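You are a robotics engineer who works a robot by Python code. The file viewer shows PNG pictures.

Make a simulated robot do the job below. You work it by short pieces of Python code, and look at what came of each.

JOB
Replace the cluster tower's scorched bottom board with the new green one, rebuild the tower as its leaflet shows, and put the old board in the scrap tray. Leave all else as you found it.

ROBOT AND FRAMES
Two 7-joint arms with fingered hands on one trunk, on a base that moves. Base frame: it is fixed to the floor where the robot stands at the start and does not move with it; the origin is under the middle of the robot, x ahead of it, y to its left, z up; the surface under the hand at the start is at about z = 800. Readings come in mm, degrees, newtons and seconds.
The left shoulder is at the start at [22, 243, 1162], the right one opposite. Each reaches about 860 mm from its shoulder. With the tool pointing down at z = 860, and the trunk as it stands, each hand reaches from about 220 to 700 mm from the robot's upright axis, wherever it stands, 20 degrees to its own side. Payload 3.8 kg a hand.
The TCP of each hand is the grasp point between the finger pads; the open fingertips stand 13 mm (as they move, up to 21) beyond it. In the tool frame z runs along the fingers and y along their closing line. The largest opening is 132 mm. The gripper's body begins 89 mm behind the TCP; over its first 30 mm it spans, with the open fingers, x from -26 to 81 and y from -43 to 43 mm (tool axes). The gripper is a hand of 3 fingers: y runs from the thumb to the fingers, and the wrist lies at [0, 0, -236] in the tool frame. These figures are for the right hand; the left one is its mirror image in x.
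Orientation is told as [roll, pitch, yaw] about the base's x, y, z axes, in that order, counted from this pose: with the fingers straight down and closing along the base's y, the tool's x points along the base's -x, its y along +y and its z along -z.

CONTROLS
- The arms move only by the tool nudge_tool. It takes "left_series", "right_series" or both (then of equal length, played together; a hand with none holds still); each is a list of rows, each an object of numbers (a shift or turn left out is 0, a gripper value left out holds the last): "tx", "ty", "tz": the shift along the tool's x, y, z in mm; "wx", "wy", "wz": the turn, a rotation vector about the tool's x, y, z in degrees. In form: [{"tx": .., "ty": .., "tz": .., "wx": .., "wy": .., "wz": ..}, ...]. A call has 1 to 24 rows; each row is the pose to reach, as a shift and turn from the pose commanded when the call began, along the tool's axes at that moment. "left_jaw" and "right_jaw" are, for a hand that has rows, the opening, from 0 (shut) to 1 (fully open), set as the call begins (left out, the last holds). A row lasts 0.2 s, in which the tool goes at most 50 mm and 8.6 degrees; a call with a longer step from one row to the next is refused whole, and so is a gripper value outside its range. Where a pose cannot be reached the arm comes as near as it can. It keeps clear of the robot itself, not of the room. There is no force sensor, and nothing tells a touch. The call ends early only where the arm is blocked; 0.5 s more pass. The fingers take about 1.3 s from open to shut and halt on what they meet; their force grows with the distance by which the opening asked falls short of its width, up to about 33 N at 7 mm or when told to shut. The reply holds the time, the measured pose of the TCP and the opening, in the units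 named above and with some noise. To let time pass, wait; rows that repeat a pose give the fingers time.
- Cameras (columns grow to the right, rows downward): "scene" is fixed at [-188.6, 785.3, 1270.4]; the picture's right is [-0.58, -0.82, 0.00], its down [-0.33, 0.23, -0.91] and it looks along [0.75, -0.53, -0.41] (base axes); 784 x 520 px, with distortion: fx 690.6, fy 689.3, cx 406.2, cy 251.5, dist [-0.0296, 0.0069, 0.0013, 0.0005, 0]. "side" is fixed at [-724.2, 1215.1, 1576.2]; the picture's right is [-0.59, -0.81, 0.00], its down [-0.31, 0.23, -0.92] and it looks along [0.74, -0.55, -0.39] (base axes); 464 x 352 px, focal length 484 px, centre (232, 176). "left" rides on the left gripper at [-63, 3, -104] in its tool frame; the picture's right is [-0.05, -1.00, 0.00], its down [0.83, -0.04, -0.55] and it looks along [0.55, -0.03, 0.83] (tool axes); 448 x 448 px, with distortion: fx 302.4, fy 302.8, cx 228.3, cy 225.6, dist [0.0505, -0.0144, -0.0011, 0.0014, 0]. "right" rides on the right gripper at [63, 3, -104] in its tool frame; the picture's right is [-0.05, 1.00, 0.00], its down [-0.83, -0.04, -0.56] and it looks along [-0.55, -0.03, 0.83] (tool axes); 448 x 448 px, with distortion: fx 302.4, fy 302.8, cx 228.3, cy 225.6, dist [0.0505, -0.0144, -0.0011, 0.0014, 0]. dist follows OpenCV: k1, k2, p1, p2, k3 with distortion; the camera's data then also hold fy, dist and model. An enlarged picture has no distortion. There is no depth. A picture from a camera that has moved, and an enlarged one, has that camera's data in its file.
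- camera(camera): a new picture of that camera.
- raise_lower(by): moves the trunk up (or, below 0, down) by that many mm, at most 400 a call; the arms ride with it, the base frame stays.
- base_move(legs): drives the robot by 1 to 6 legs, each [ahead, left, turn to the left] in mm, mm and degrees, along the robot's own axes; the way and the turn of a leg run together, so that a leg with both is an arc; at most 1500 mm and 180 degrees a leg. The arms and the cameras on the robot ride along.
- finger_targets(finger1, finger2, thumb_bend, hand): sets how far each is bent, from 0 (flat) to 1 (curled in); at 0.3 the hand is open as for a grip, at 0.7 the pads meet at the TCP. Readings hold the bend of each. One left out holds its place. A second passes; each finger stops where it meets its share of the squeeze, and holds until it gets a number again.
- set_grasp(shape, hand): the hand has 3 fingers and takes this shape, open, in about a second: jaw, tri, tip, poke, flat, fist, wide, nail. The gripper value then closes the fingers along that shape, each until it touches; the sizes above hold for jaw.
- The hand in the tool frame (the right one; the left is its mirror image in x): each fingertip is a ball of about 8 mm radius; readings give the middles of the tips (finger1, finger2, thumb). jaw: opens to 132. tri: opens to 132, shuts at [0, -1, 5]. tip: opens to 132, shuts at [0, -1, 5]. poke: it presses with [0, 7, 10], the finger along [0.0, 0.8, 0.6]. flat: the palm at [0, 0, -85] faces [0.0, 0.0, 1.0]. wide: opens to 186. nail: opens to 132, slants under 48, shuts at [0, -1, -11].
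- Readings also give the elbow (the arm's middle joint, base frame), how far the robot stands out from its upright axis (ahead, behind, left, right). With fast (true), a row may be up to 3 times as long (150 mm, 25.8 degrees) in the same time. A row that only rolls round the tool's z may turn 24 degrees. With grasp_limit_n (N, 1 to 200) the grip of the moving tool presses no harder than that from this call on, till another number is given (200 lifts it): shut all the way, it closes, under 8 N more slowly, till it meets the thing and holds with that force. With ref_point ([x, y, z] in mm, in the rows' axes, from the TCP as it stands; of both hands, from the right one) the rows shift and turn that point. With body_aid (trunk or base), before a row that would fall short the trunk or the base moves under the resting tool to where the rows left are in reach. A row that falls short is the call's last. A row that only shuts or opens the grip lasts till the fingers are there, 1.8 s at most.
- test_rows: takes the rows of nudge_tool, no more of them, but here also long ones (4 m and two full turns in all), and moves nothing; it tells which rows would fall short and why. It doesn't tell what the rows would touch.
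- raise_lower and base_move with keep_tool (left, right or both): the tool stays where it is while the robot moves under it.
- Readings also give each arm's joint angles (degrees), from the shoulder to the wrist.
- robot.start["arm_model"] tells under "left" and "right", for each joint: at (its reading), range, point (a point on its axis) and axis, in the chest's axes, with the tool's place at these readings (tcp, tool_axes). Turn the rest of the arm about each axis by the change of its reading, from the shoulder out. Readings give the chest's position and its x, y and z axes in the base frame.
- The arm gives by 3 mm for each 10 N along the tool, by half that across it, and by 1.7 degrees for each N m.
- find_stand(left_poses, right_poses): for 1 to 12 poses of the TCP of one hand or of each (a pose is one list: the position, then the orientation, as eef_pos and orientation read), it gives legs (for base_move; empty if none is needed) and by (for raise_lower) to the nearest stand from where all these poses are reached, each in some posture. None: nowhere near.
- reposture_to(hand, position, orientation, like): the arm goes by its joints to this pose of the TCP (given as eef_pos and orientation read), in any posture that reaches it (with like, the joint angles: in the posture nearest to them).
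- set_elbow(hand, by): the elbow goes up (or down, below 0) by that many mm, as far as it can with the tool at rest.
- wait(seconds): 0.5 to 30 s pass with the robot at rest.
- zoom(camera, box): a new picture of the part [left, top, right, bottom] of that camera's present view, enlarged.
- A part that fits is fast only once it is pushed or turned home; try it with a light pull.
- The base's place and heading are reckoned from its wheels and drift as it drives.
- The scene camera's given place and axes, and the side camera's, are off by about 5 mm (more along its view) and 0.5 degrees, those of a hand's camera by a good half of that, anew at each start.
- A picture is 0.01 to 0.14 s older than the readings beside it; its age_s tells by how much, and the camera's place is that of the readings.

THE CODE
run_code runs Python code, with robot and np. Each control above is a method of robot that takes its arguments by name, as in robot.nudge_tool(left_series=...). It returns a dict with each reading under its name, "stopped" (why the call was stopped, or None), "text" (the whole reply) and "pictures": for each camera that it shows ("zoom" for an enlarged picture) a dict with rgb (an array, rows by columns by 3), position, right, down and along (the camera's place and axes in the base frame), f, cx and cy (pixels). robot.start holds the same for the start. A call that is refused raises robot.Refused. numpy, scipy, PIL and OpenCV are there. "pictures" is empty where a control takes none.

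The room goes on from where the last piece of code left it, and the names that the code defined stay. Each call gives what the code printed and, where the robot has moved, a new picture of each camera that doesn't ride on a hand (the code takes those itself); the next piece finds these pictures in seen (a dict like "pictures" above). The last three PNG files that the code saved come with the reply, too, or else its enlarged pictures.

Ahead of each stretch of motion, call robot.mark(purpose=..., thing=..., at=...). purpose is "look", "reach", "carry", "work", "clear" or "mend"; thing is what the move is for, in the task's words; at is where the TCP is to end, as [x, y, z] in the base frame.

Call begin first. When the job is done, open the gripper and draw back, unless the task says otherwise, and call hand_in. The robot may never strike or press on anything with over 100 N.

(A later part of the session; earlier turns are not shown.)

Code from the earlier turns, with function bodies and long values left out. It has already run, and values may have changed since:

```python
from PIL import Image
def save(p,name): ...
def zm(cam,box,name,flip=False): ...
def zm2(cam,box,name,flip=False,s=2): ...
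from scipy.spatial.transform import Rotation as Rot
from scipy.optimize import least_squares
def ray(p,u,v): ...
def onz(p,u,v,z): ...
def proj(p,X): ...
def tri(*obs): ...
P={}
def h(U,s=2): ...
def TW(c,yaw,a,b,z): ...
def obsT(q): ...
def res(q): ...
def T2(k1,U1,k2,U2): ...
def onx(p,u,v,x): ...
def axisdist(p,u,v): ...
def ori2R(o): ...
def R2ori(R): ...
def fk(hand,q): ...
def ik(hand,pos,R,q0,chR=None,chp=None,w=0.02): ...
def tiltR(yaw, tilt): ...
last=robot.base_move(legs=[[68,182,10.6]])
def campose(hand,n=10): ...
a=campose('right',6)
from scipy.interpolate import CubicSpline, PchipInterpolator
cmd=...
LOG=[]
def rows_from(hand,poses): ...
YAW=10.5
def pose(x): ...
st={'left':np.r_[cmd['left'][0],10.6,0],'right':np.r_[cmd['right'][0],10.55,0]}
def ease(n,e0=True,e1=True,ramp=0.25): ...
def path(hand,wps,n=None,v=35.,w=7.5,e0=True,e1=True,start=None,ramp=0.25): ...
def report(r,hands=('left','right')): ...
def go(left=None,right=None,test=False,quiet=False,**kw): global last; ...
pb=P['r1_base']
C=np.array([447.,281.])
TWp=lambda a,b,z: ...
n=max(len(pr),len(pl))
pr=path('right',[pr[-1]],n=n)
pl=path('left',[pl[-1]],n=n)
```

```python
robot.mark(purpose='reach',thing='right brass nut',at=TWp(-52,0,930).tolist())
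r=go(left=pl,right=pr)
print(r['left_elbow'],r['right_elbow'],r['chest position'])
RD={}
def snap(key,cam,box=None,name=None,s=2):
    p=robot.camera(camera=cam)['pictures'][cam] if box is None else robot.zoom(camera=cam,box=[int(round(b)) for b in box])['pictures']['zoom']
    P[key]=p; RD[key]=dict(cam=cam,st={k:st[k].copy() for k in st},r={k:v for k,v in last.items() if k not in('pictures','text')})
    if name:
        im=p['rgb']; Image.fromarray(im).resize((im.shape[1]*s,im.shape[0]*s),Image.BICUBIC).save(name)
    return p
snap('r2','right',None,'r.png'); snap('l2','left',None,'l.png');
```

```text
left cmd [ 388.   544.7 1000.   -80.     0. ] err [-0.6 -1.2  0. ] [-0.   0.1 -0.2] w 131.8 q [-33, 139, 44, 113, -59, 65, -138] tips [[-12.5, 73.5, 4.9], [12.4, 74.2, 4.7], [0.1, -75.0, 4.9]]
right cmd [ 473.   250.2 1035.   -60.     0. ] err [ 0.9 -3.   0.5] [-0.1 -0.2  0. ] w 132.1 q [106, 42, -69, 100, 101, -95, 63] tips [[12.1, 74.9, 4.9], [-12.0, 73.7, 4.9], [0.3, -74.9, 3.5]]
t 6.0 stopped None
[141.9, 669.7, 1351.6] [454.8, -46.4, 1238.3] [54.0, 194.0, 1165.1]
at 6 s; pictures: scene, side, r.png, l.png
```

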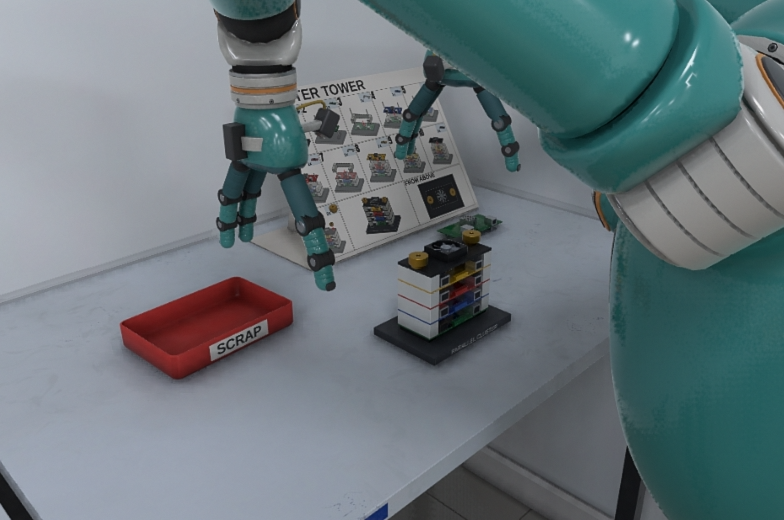

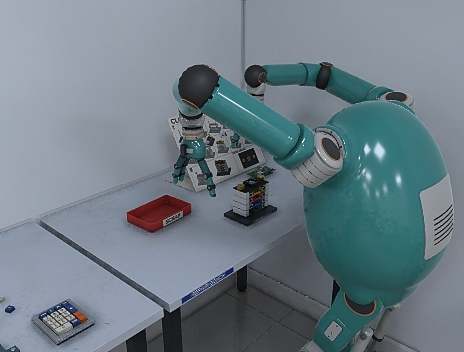

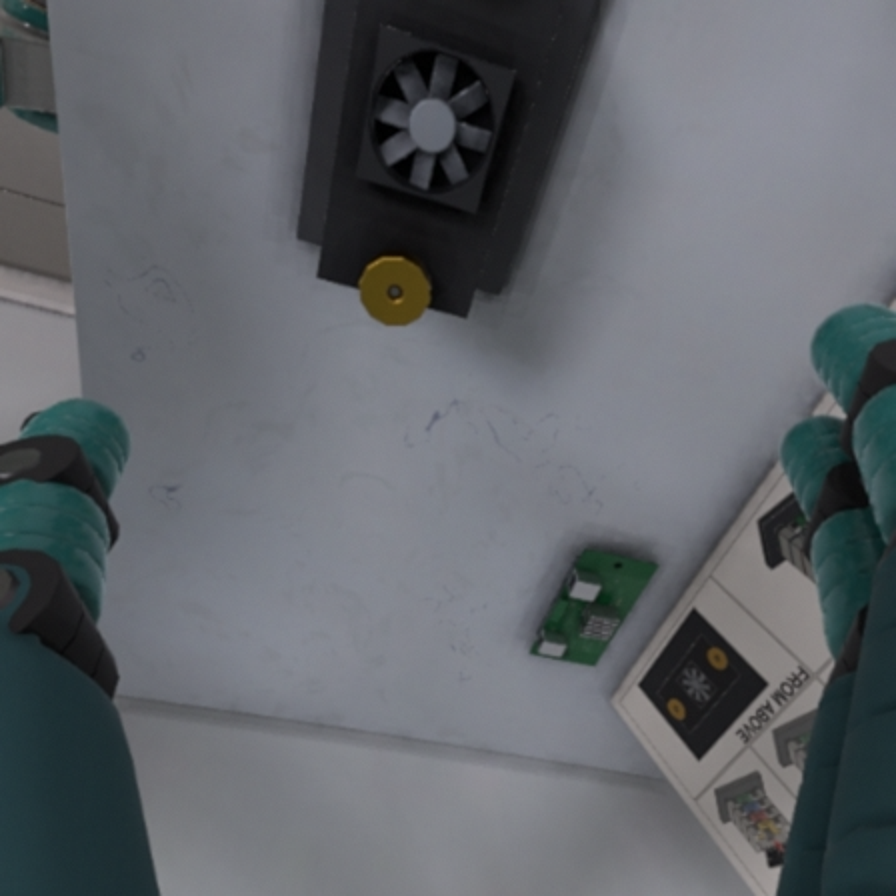

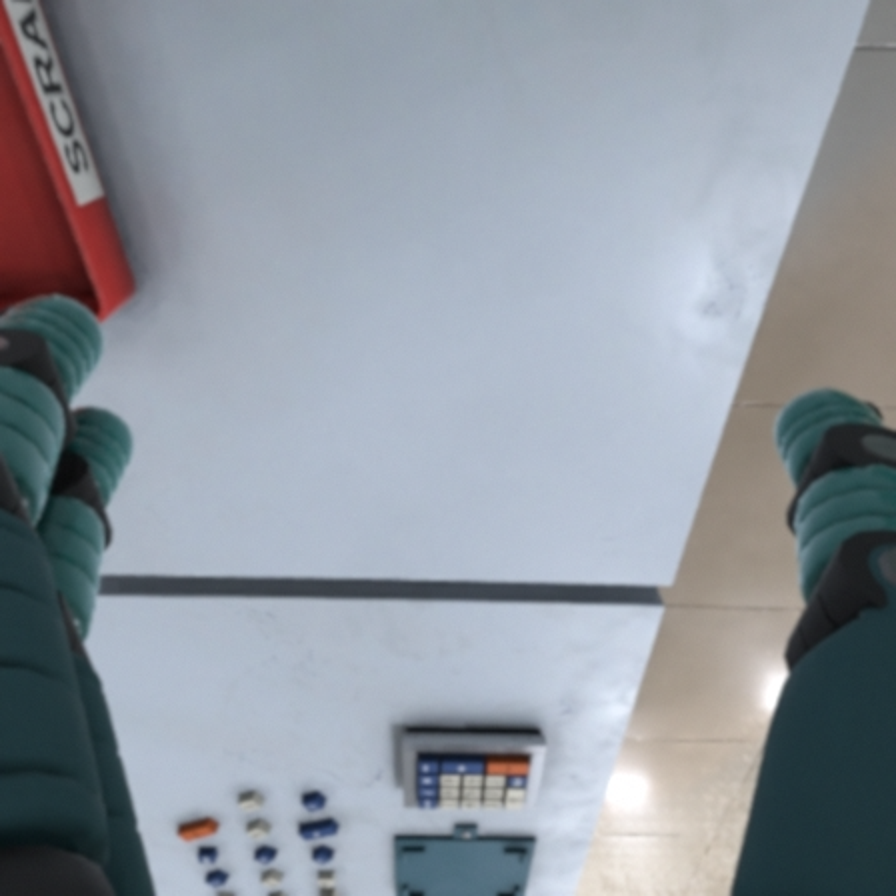

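```python
snap('r2_t','right',[130,5,295,170],'z1.png');
snap('r2_nb','right',[255,260,345,350],'z2.png');
snap('s2_rh','scene',[385,95,535,195],'z3.png');
print({k:last[k] for k in ['right_eef_pos','right_orientation','left_eef_pos','left_orientation','robot x, y, heading']})
print(P['r2_t']['position'],P['r2']['position'])
```

```text
{'right_eef_pos': [473.9, 247.2, 1035.5], 'right_orientation': [0.1, -0.2, -60.0], 'left_eef_pos': [387.4, 543.5, 1000.0], 'left_orientation': [-0.1, 0.0, -80.2], 'robot x, y, heading': [53.7, 192.4, 10.9]}
[ 445.3  305.3 1139.7] [ 445.3  305.3 1139.7]
at 6 s; pictures: z1.png, z2.png, z3.png
```

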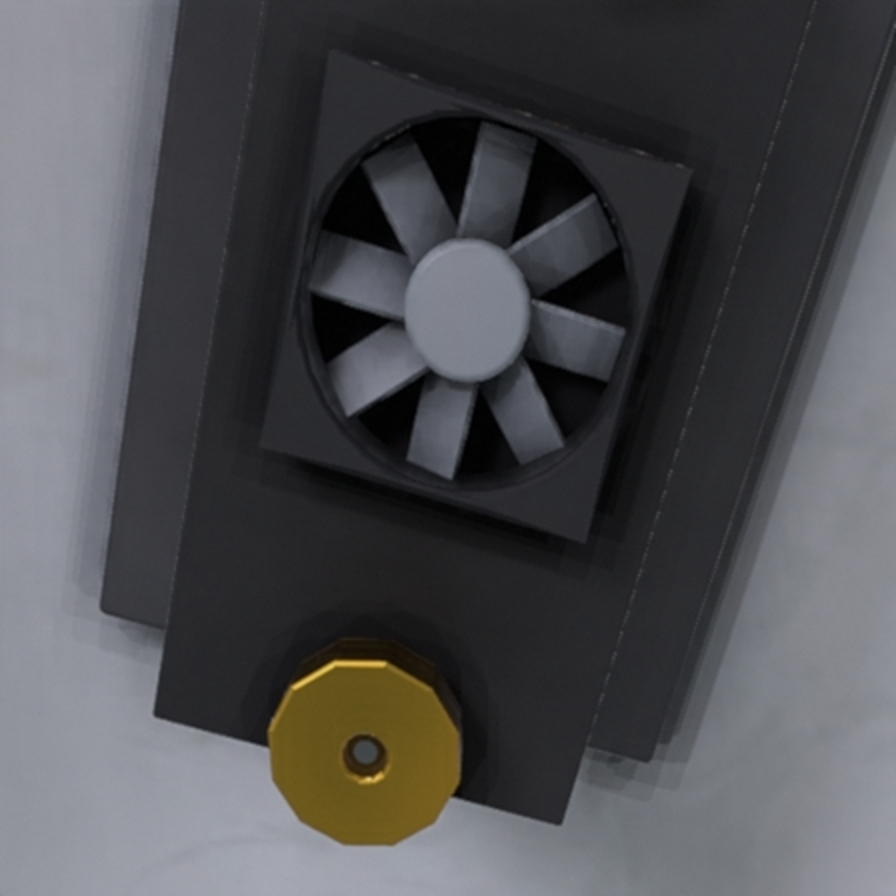

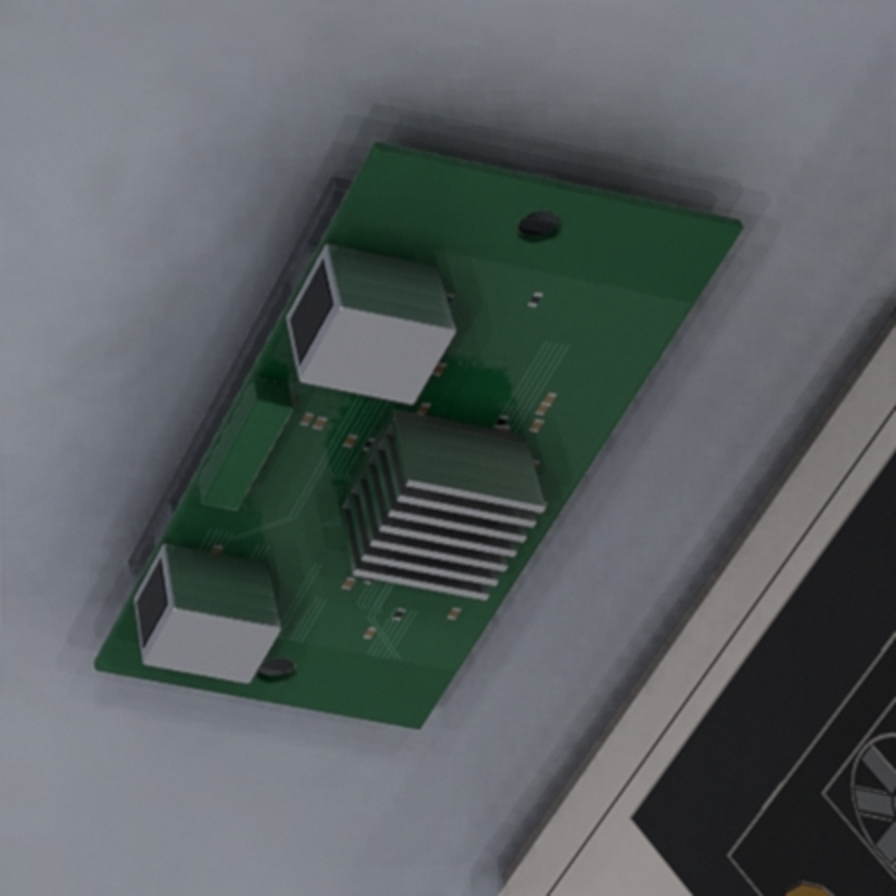

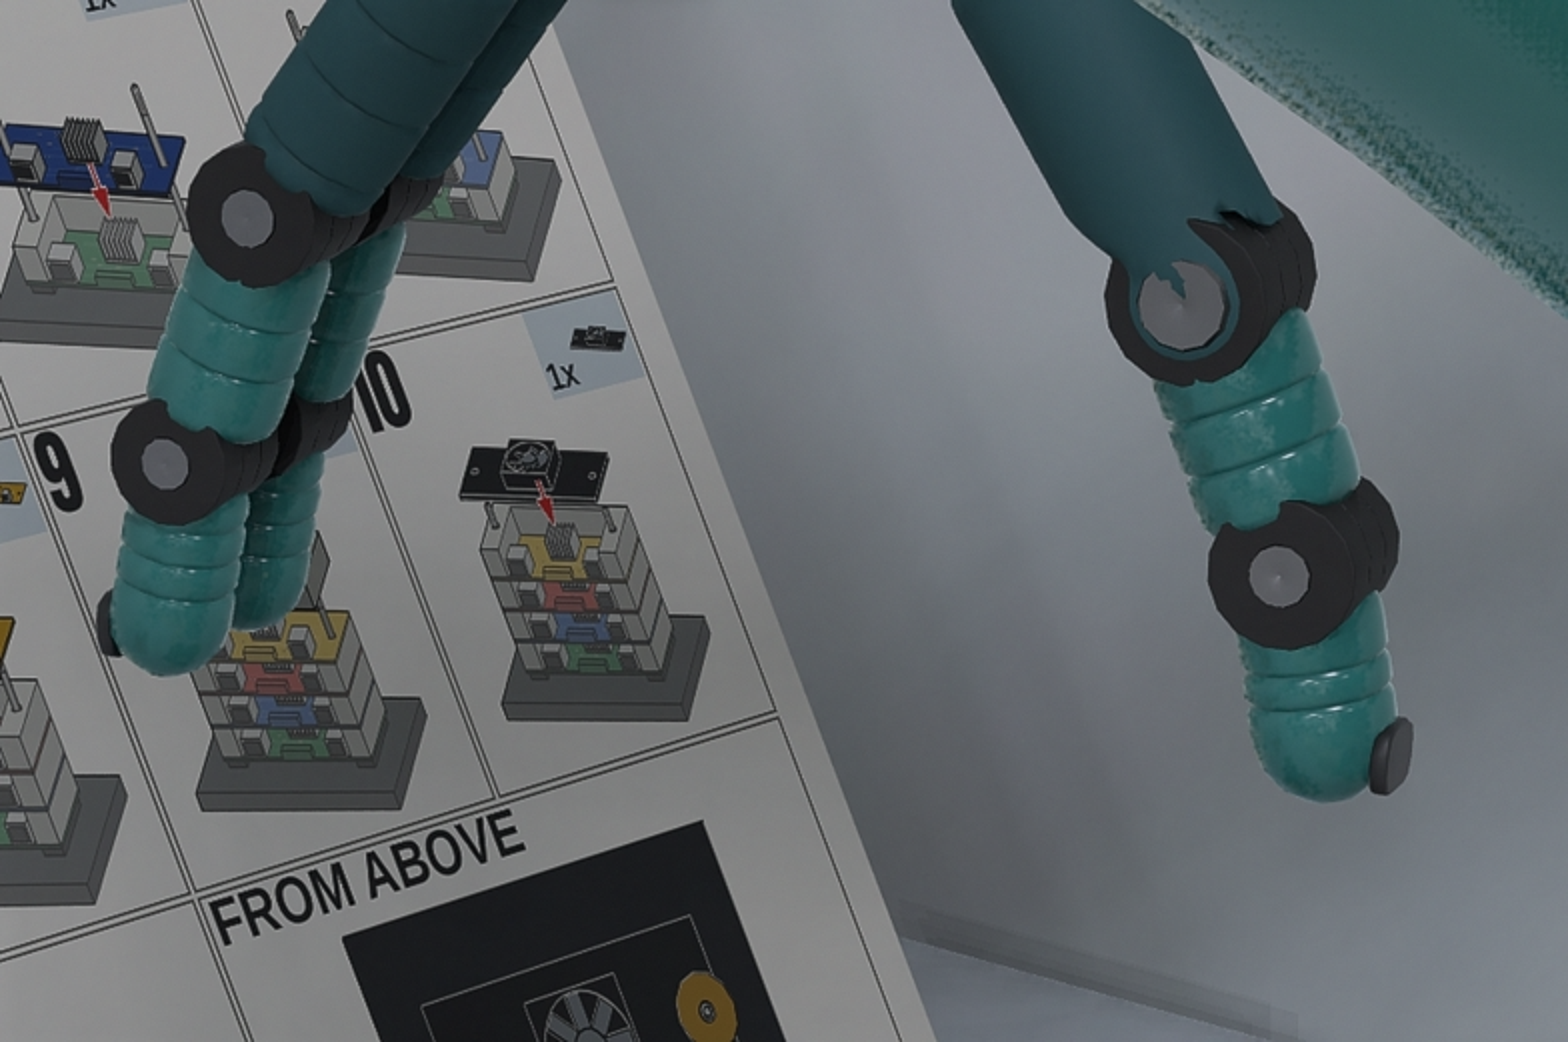

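```python
snap('r2_f','right',[358,140,448,255],'z1.png');
snap('r2_th','right',[0,180,90,270],'z2.png');
snap('s2_lh','scene',[205,195,355,295],'z3.png');
```

```text
at 6 s; pictures: z1.png, z2.png, z3.png
```

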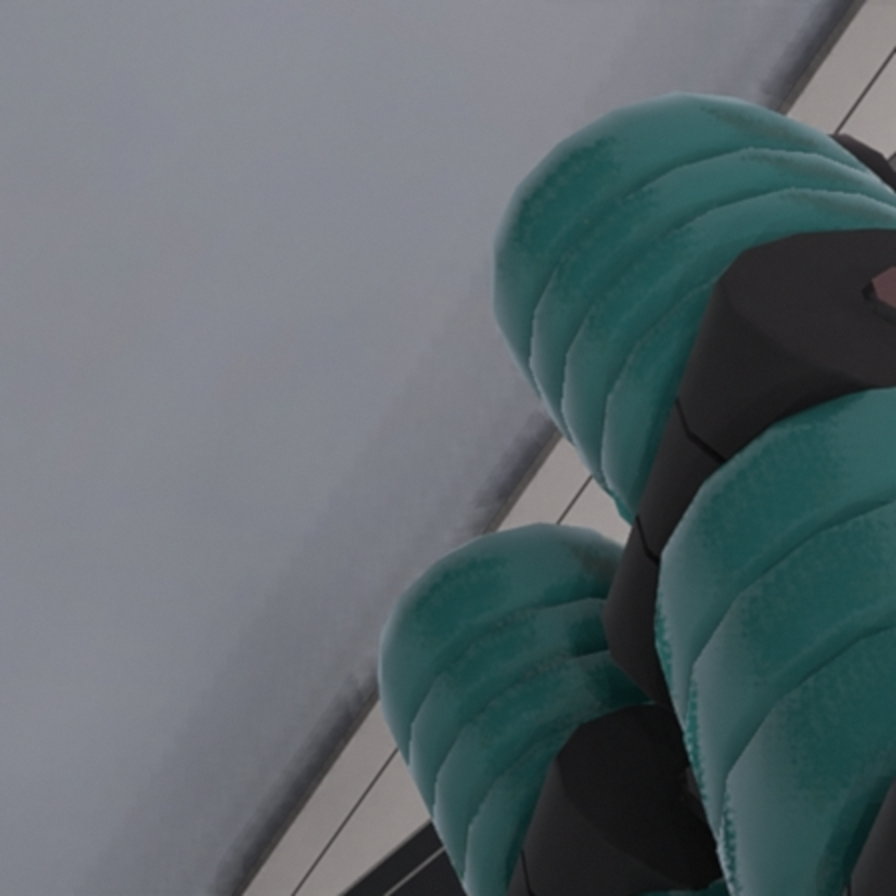

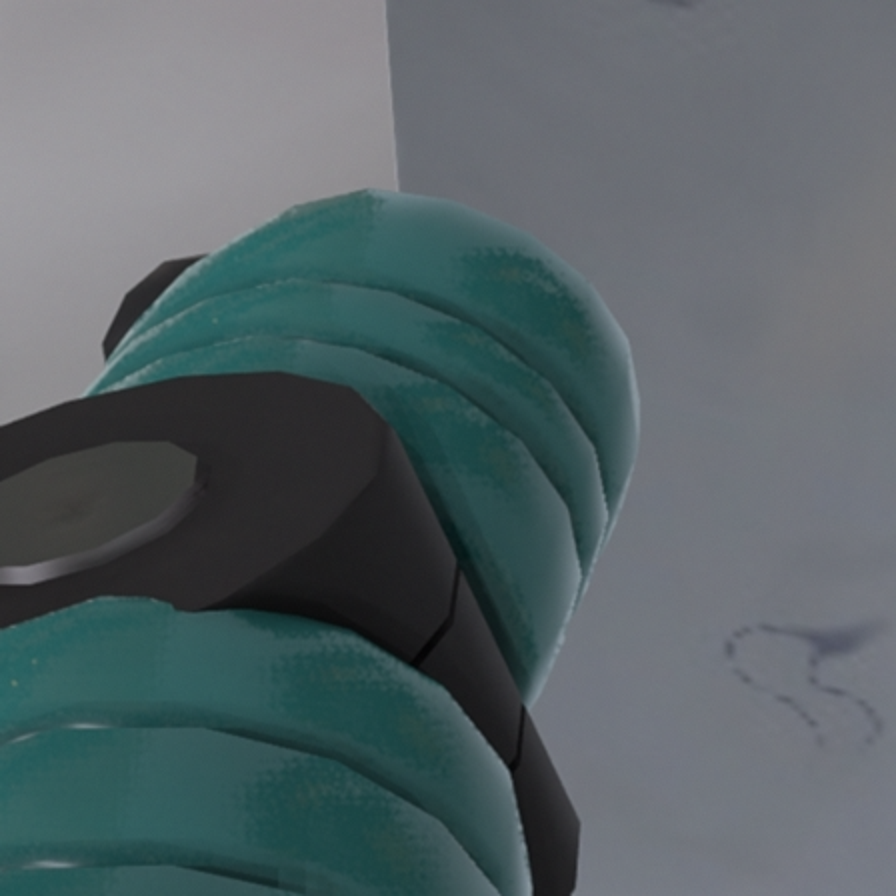

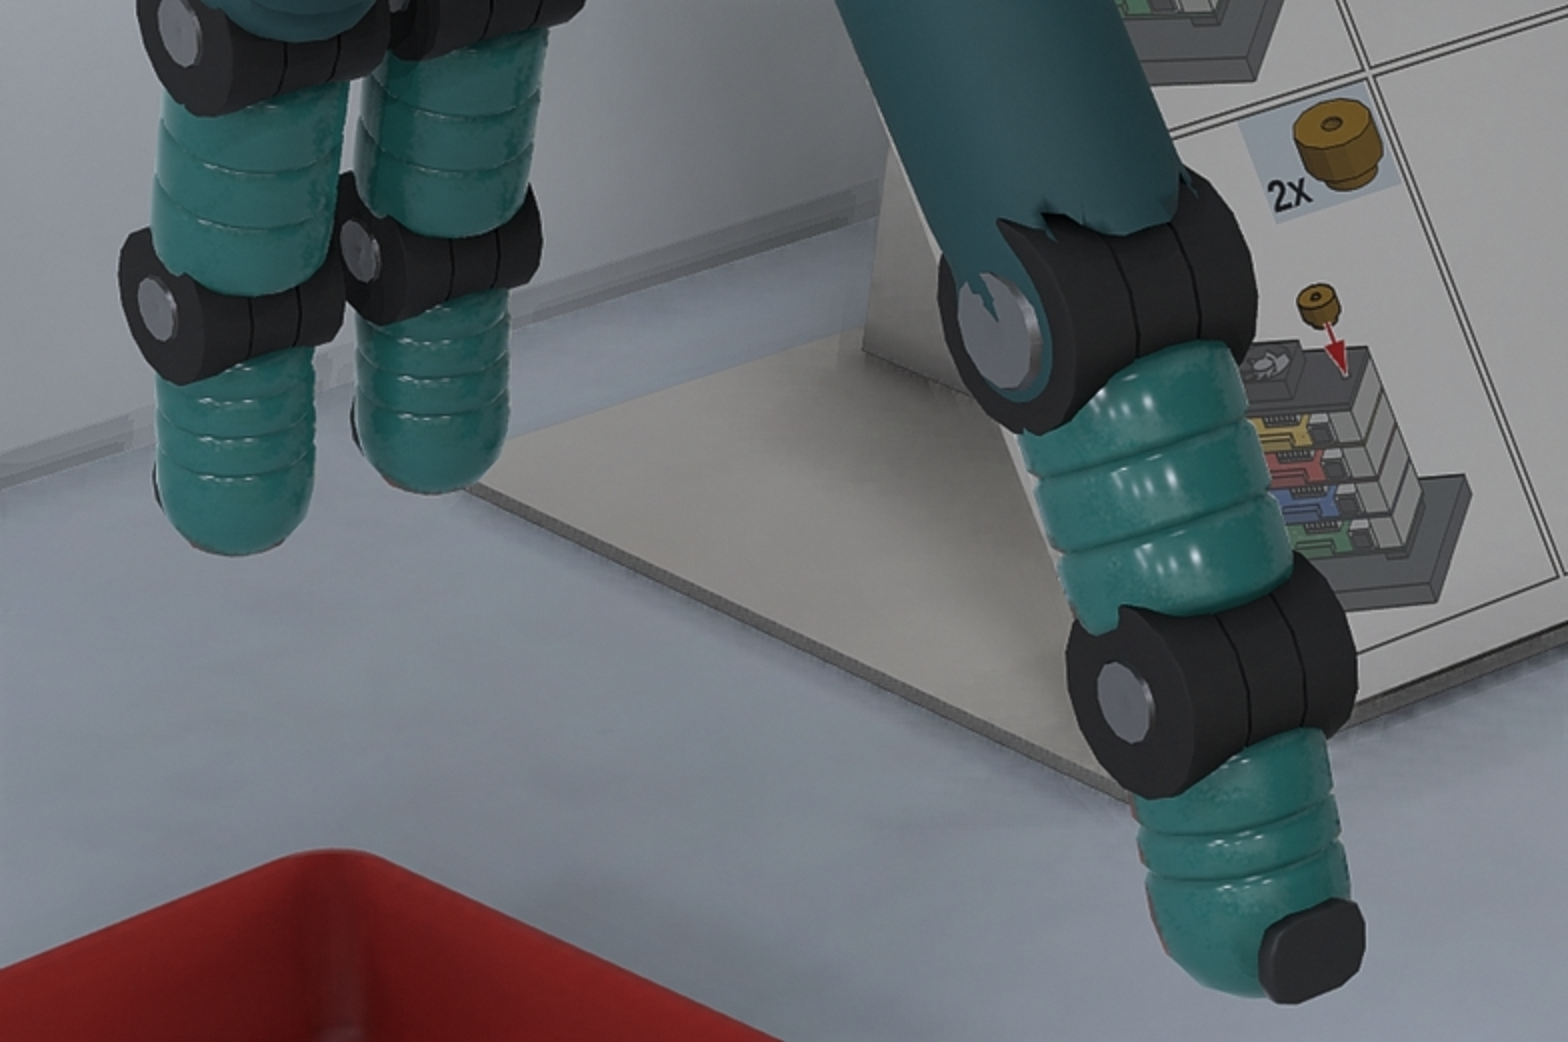

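```python
PAR={}  # name -> [value, prior mean, prior sigma]
def par(n,v,s=1e3):
    if n not in PAR: PAR[n]=[v,v,s]
def par6(n,st_,sr):
    for i in range(3): par(f'{n}_t{i}',0.,st_); par(f'{n}_r{i}',0.,sr)
for n,v in dict(cx=447,cy=281,yaw=10.5,L=120,W=58,BL=160,BW=110,zb1=812,zb0=802,zg0=819,tb=1.6,pitch=22,tl=4,hs=104,znut=926,F=40,zf=923,nx=706,ny=17,nyaw=11,nz=812).items(): par(n,v)
par('rf',7.6,0.5);par('rt',8.7,0.5)
par6('scene',7,0.6);par6('side',7,0.6);par6('right',3,0.3);par6('left',3,0.3)
for hd in('right','left'):
    for i in range(3):
        for j in range(3): par(f'{hd}tip{i}{j}',0.,0.4)
SHOT={}  # picture key -> (cam, shot)
def v3(g,n,c): return np.array([g[f'{n}_{c}{i}'] for i in range(3)])
def rv(w): return Rot.from_rotvec(np.radians(w)).as_matrix()
def campic(g,key):
    p=P[key]; cam,shot=SHOT[key]; Rc=np.array([p['right'],p['down'],p['along']]).T; o=np.array(p['position'],float)
    o=o+Rc@v3(g,cam,'t'); Rc=Rc@rv(v3(g,cam,'r'))
    if shot is not None and f'{shot}_t0' in g:
        c=SHOTC[shot]; Rs=rv(v3(g,shot,'r')); o=c+Rs@(o-c)+v3(g,shot,'t'); Rc=Rs@Rc
    q={k:p[k] for k in p if k!='rgb'}; q.update(position=o,right=Rc[:,0],down=Rc[:,1],along=Rc[:,2]); return q
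SHOTC={};SHOTR={}
def shot(name,hand,r,st_=0.8,sr=0.12):
    SHOTC[name]=np.array(r[hand+'_eef_pos'],float); SHOTR[name]=(hand,ori2R(r[hand+'_orientation']),np.array(r[hand+'_fingertips'])); par6(name,st_,sr)
def handpose(g,name):
    return SHOTC[name]+v3(g,name,'t'), rv(v3(g,name,'r'))@SHOTR[name][1]
def tip(name,i):
    def f(g):
        hd,_,tp=SHOTR[name]; p,R=handpose(g,name); return p+R@(tp[i]+[g[f'{hd}tip{i}{j}'] for j in range(3)])
    return f
OBS=[];SIL=[]
def ob(key,fn,U,sig=1.,s=2): OBS.append((key,fn,h(U,s),sig))
def TT(g,a,b,z): return TW((g['cx'],g['cy']),g['yaw'],a,b,z)
def zl(g,lev): # level names
    if lev=='lid1': return g['zg0']+4*g['pitch']+g['tl']
    if lev=='lid0': return g['zg0']+4*g['pitch']
    return g['zg0']+int(lev[0])*g['pitch']+(g['tb'] if lev[1]=='t' else 0)
SG={'bl':(1,1),'fl':(1,-1),'fr':(-1,-1),'br':(-1,1)}
def cor(c,lev): return lambda g:TT(g,SG[c][0]*g['L']/2,SG[c][1]*g['W']/2,zl(g,lev))
def bas(c,z='zb1'): return lambda g:TT(g,SG[c][0]*(g['BL']/2),SG[c][1]*(g['BW']/2),g[z])
def fan(c,top=True): return lambda g:TT(g,SG[c][0]*g['F']/2,SG[c][1]*g['F']/2,g['zf'] if top else zl(g,'lid1'))
def nut(sg): return lambda g:TT(g,sg*g['hs']/2,0,g['znut'])
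def nb(c): return lambda g:TW((g['nx'],g['ny']),g['nyaw'],SG[c][0]*g['L']/2,SG[c][1]*g['W']/2,g['nz'])
def nbh(sg): return lambda g:TW((g['nx'],g['ny']),g['nyaw'],sg*g['hs']/2,0,g['nz'])
for k in('s_top','s_bot','s_nb','s2_rh','s2_lh'): SHOT[k]=('scene',None)
shot('R0','right',robot.start,4,0.35); shot('R1','right',dict(right_eef_pos=[546.7,305.0,1072.4],right_orientation=[-0.1,0.1,10.5],right_fingertips=last['right_fingertips']),2,0.2); shot('R2','right',last); shot('L2','left',last)
SHOT.update(r_nb=('right','R0'),r_base=('right','R0'),r1_base=('right','R1'),r2_t=('right','R2'),r2_nb=('right','R2'),r2_f=('right','R2'),r2_th=('right','R2'))
def many(k,lev,pts):
    for c,U in zip(['bl','fl','fr','br'],pts):
        if U: ob(k,cor(c,lev),U)
many('s_top','lid1',[(161,499),(578,672),(1334,323),(925,181)]);many('s_top','lid0',[(161,533),(578,704),(1333,355)])
many('s_top','3t',[(161,711),(576,888),(1323,528)]);many('s_top','3b',[(161,725),(576,903),(1323,541)]);many('s_top','2t',[(162,904),None,(1312,712)])
ob('s_top',nut(1),(420,419));ob('s_top',nut(-1),(1084,139))
for c,U in zip(['bl','fl','fr','br'],[(493,302),(782,412),(1035,299),(750,198)]): ob('s_top',fan(c),U,1.5)
many('s_bot','0t',[(299,524),(648,692),(1277,351)]);many('s_bot','0b',[(299,536),(648,705),(1277,362)]);many('s_bot','1t',[(299,366),(650,529),(1284,197)]);many('s_bot','2t',[(299,205),(654,362),(1293,41)]);many('s_bot','3t',[(299,40),(657,191)])
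for c,U in zip(['bl','fl','fr'],[(41,568),(697,902),(1526,422)]): ob('s_bot',bas(c),U,2)
for c,U in zip(['bl','fl','fr'],[(42,647),(695,982),(1523,495)]): ob('s_bot',bas(c,'zb0'),U,2)
for c,U in dict(bl=(320,591),br=(826,386),fr=(1114,478)).items(): ob('s_nb',nb(c),U)
ob('s_nb',nbh(1),(498,621)); ob('s_nb',nut(-1),(741,618)); ob('s_nb',cor('fr','lid1'),(983,795)); ob('s_nb',cor('br','lid1'),(590,657))
for c,U in dict(bl=(846,540),br=(152,677),fr=(49,407),fl=(790,252)).items(): ob('r_nb',nb(c),U)
ob('r_nb',nbh(1),(772,411));ob('r_nb',nbh(-1),(146,538))
ob('r_base',bas('br'),(486,764),3);ob('r_base',cor('br','0t'),(747,462),1.5)
ob('r1_base',cor('br','lid1'),(58,59));ob('r1_base',cor('bl','lid1'),(840,0),2);ob('r1_base',bas('br'),(120,216),2);ob('r1_base',bas('bl'),(831,164),2)
for c,U in dict(fl=(330,50),bl=(693,169),fr=(261,447),br=(586,543)).items(): ob('r2_t',fan(c),U,1.5)
ob('r2_t',cor('fr','lid1'),(154,716));ob('r2_t',cor('br','lid1'),(562,825));ob('r2_t',bas('fr'),(100,611),2);ob('r2_t',bas('br'),(654,763),2);ob('r2_t',nut(-1),(366,758))
for c,U in dict(fl=(376,148),bl=(743,225),fr=(95,668),br=(420,729)).items(): ob('r2_nb',nb(c),U)
ob('r2_nb',nbh(1),(539,227));ob('r2_nb',nbh(-1),(276,668),1.5)
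ob('s2_rh',tip('R2',0),(172,617),2);ob('s2_rh',tip('R2',2),(1325,729),2)
ob('s2_lh',tip('L2',1),(235,478),2);ob('s2_lh',tip('L2',0),(433,418),2);ob('s2_lh',tip('L2',2),(1249,896),3)
for U in [(494,290),(503,215),(545,160),(620,110),(690,93)]: SIL.append(('r2_f',tip('R2',0),h(U),'rf'))
for U in [(379,680),(395,605),(450,552),(540,523)]: SIL.append(('r2_f',tip('R2',1),h(U),'rf'))
for U in [(380,189),(470,208),(570,265),(630,345),(641,430)]: SIL.append(('r2_th',tip('R2',2),h(U),'rt'))
def solve(show=True,free=None):
    global G,COV
    ks=list(PAR) if free is None else [k for k in PAR if free(k)]
    base={k:PAR[k][0] for k in PAR}; mu=np.array([PAR[k][1] for k in ks],float); sg=np.array([PAR[k][2] for k in ks],float)
    def f(x):
        g=dict(base); g.update(zip(ks,x)); cams={}
        def cp(k):
            if k not in cams: cams[k]=campic(g,k)
            return cams[k]
        r=[(proj(cp(k),fn(g))[0]-u)/s for k,fn,u,s in OBS]
        r2=[]
        for k,fn,u,rad in SIL:
            o,d=ray(cp(k),*u); r2.append((np.linalg.norm(np.cross(fn(g)-o,d))-g[rad])/0.3)
        return np.r_[np.concatenate(r),r2,(x-mu)/sg]
    s=least_squares(f,[PAR[k][0] for k in ks],method='lm')
    for k,v in zip(ks,s.x): PAR[k][0]=v
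    G={k:PAR[k][0] for k in PAR}; sd=dict(zip(ks,np.sqrt(np.diag(np.linalg.inv(s.jac.T@s.jac))))); COV=sd
    rr=s.fun[:2*len(OBS)].reshape(-1,2)
    if show:
        print('rms',np.sqrt(np.mean(rr**2)).round(2),'sil',s.fun[2*len(OBS):2*len(OBS)+len(SIL)].round(1))
        for i,(k,fn,u,sg_) in enumerate(OBS):
            if np.abs(rr[i]).max()>2.2: print(' out',i,k,u*2,rr[i])
        print({k:(round(float(G[k]),2),round(float(sd[k]),2)) for k in ks if '_' not in k and 'tip' not in k})
        for n in ['scene','right','left']+list(SHOTC): print(n,v3(G,n,'t'),v3(G,n,'r'))
import time; t0=time.time(); solve(); print(time.time()-t0)
```

```text
rms 0.54 sil [ 0.4  0.5 -0.2 -0.2 -0.1 -0.6 -0.1 -0.1  0.6  0.4 -0.3 -0.3  0.2  0.1]
 out 47 s_nb [589.5 656.5] [-2.24  0.61]
{'cx': (449.61, 0.78), 'cy': (280.02, 0.71), 'yaw': (10.95, 0.16), 'L': (120.56, 0.38), 'W': (57.69, 0.19), 'BL': (159.89, 0.65), 'BW': (109.42, 0.52), 'zb1': (812.41, 0.97), 'zb0': (801.46, 1.0), 'zg0': (819.18, 0.92), 'tb': (1.7, 0.11), 'pitch': (22.06, 0.08), 'tl': (3.66, 0.14), 'hs': (104.86, 0.4), 'znut': (926.5, 0.74), 'F': (40.07, 0.22), 'zf': (923.39, 0.75), 'nx': (704.7, 1.36), 'ny': (21.14, 1.52), 'nyaw': (10.89, 0.17), 'nz': (811.8, 1.09), 'rf': (7.66, 0.3), 'rt': (8.77, 0.31)}
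scene [ -3.92   1.62 -16.19] [ 0.39 -0.24 -0.29]
right [-0.89 -1.52  5.28] [-0.03 -0.08  0.27]
left [0. 0. 0.] [0. 0. 0.]
R0 [1.26 3.96 0.12] [ 0.03 -0.06  0.18]
R1 [-0.82 -0.57 -0.02] [-0.   -0.01  0.08]
R2 [-0.01 -0.16 -0.6 ] [ 0.   -0.01 -0.08]
L2 [ 0.22 -0.07  0.53] [-0.    0.01  0.04]
6.101262807846069
at 6 s; pictures: none, as the robot has not moved
```

```python
YAW=10.95
nR=nut(-1)(G); print(nR)
robot.mark(purpose='reach',thing='right brass nut',at=[nR[0],nR[1],932])
off=np.array([0.5,-2.,0])
r=go(right=path('right',[np.r_[nR[:2]-off[:2],966,-140,0]],w=7.7),right_jaw=0.29)
print(r['right_elbow'],r['chest position'],r['right_bend'])
snap('r3','right',None,'r.png'); snap('s3','scene',[410,170,530,280],'z1.png');
```

```text
[459.56 228.54 926.5 ]
right cmd [ 459.1  230.5  966.  -140.     0. ] err [ 2.2 -1.9 -1. ] [-0.2 -0.1  0.2] w 38.4 q [102, 44, -76, 108, 96, -87, 145] tips [[12.0, 26.6, 4.8], [-11.9, 26.6, 4.3], [0.2, -27.5, 3.6]]
t 9.5 stopped None
[458.4, -68.8, 1216.6] [52.4, 193.0, 1166.7] [0.58, 0.58, 0.58]
at 10 s; pictures: scene, side, r.png, z1.png
```

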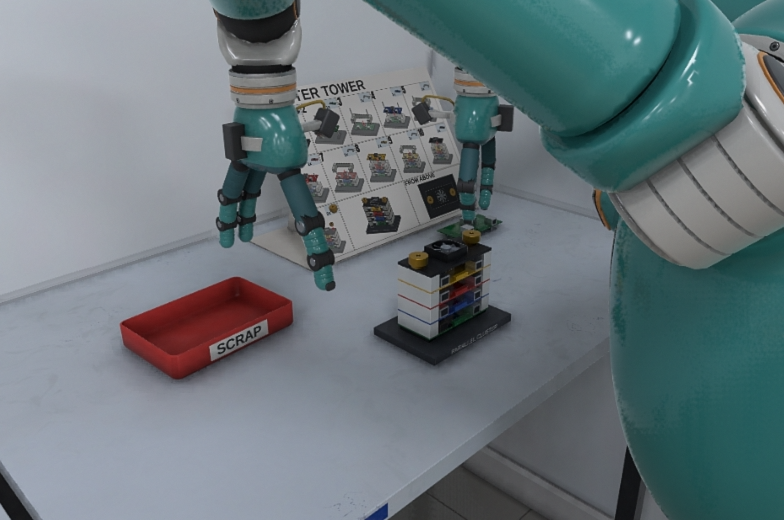

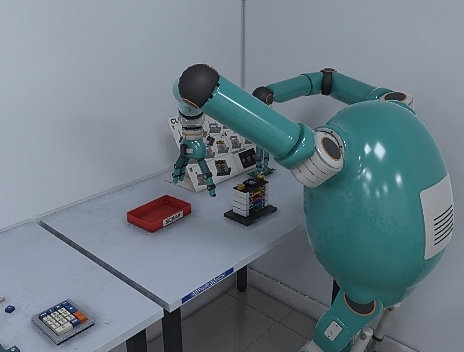

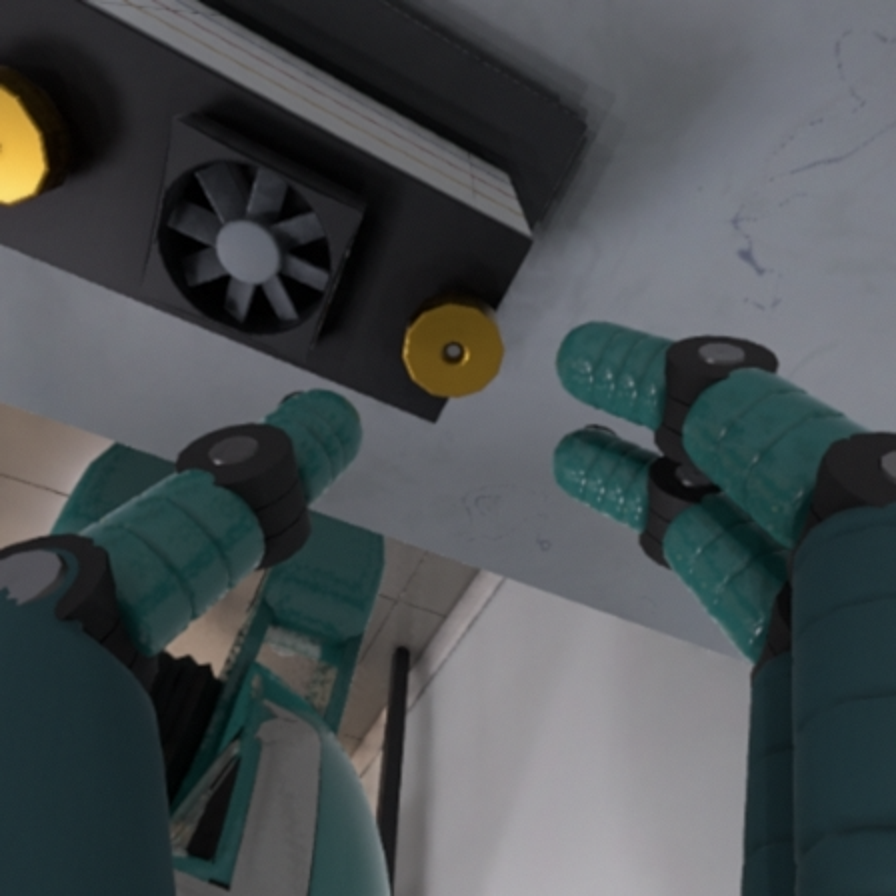

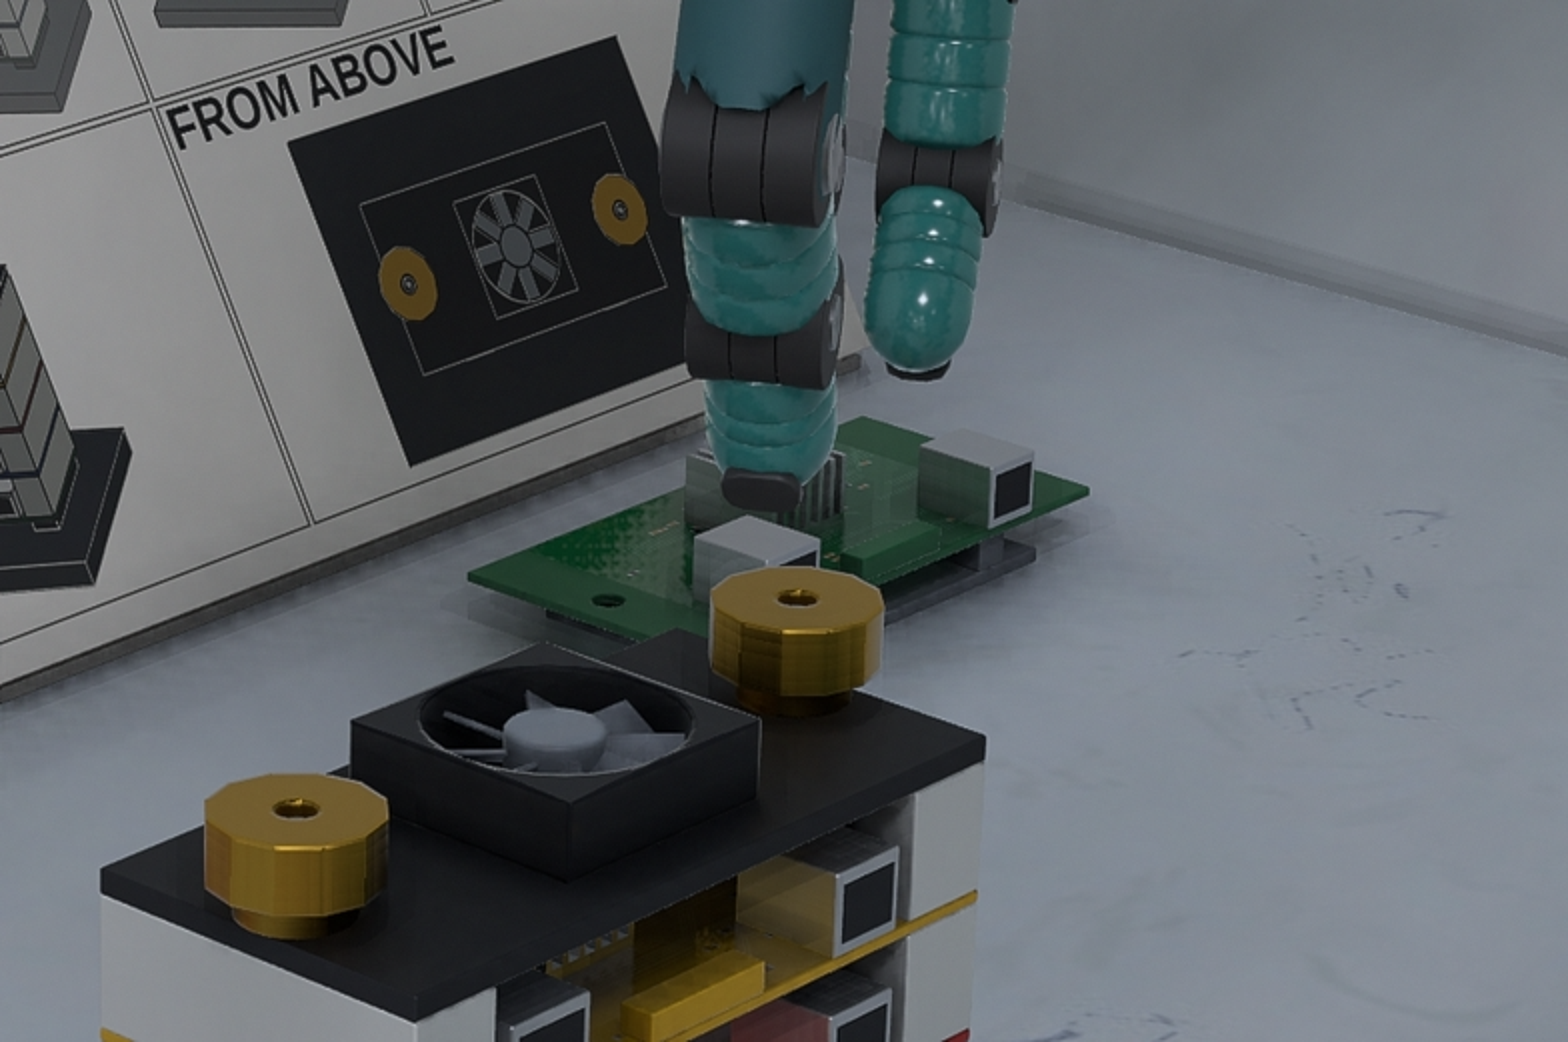

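```python
snap('r3_t','right',[165,85,345,265],'z1.png'); snap('r3_u','right',[60,20,310,230],'z2.png'); snap('side3','side',[225,130,305,210],'z3.png',s=3)
shot('R3','right',last)
for k in('r3_t','r3_u'): SHOT[k]=('right','R3')
SHOT['s3']=('scene',None)
for k,pts in (('r3_t',[nut(-1),cor('br','lid1'),cor('fr','lid1'),tip('R3',0),tip('R3',1)]),('s3',[tip('R3',0),tip('R3',1),tip('R3',2)])):
    print(k,[(proj(campic({**G,**{f'R3_{c}{i}':0 for c in 'tr' for i in range(3)}},k),f({**G,**{f'R3_{c}{i}':0 for c in 'tr' for i in range(3)}}))[0]*2+.5).round(0).tolist() for f in pts])
```

```text
r3_t [[324.0, 458.0], [522.0, 184.0], [275.0, 631.0], [679.0, 470.0], [669.0, 727.0]]
s3 [[751.0, 306.0], [911.0, 314.0], [764.0, 431.0]]
at 10 s; pictures: z1.png, z2.png, z3.png
```

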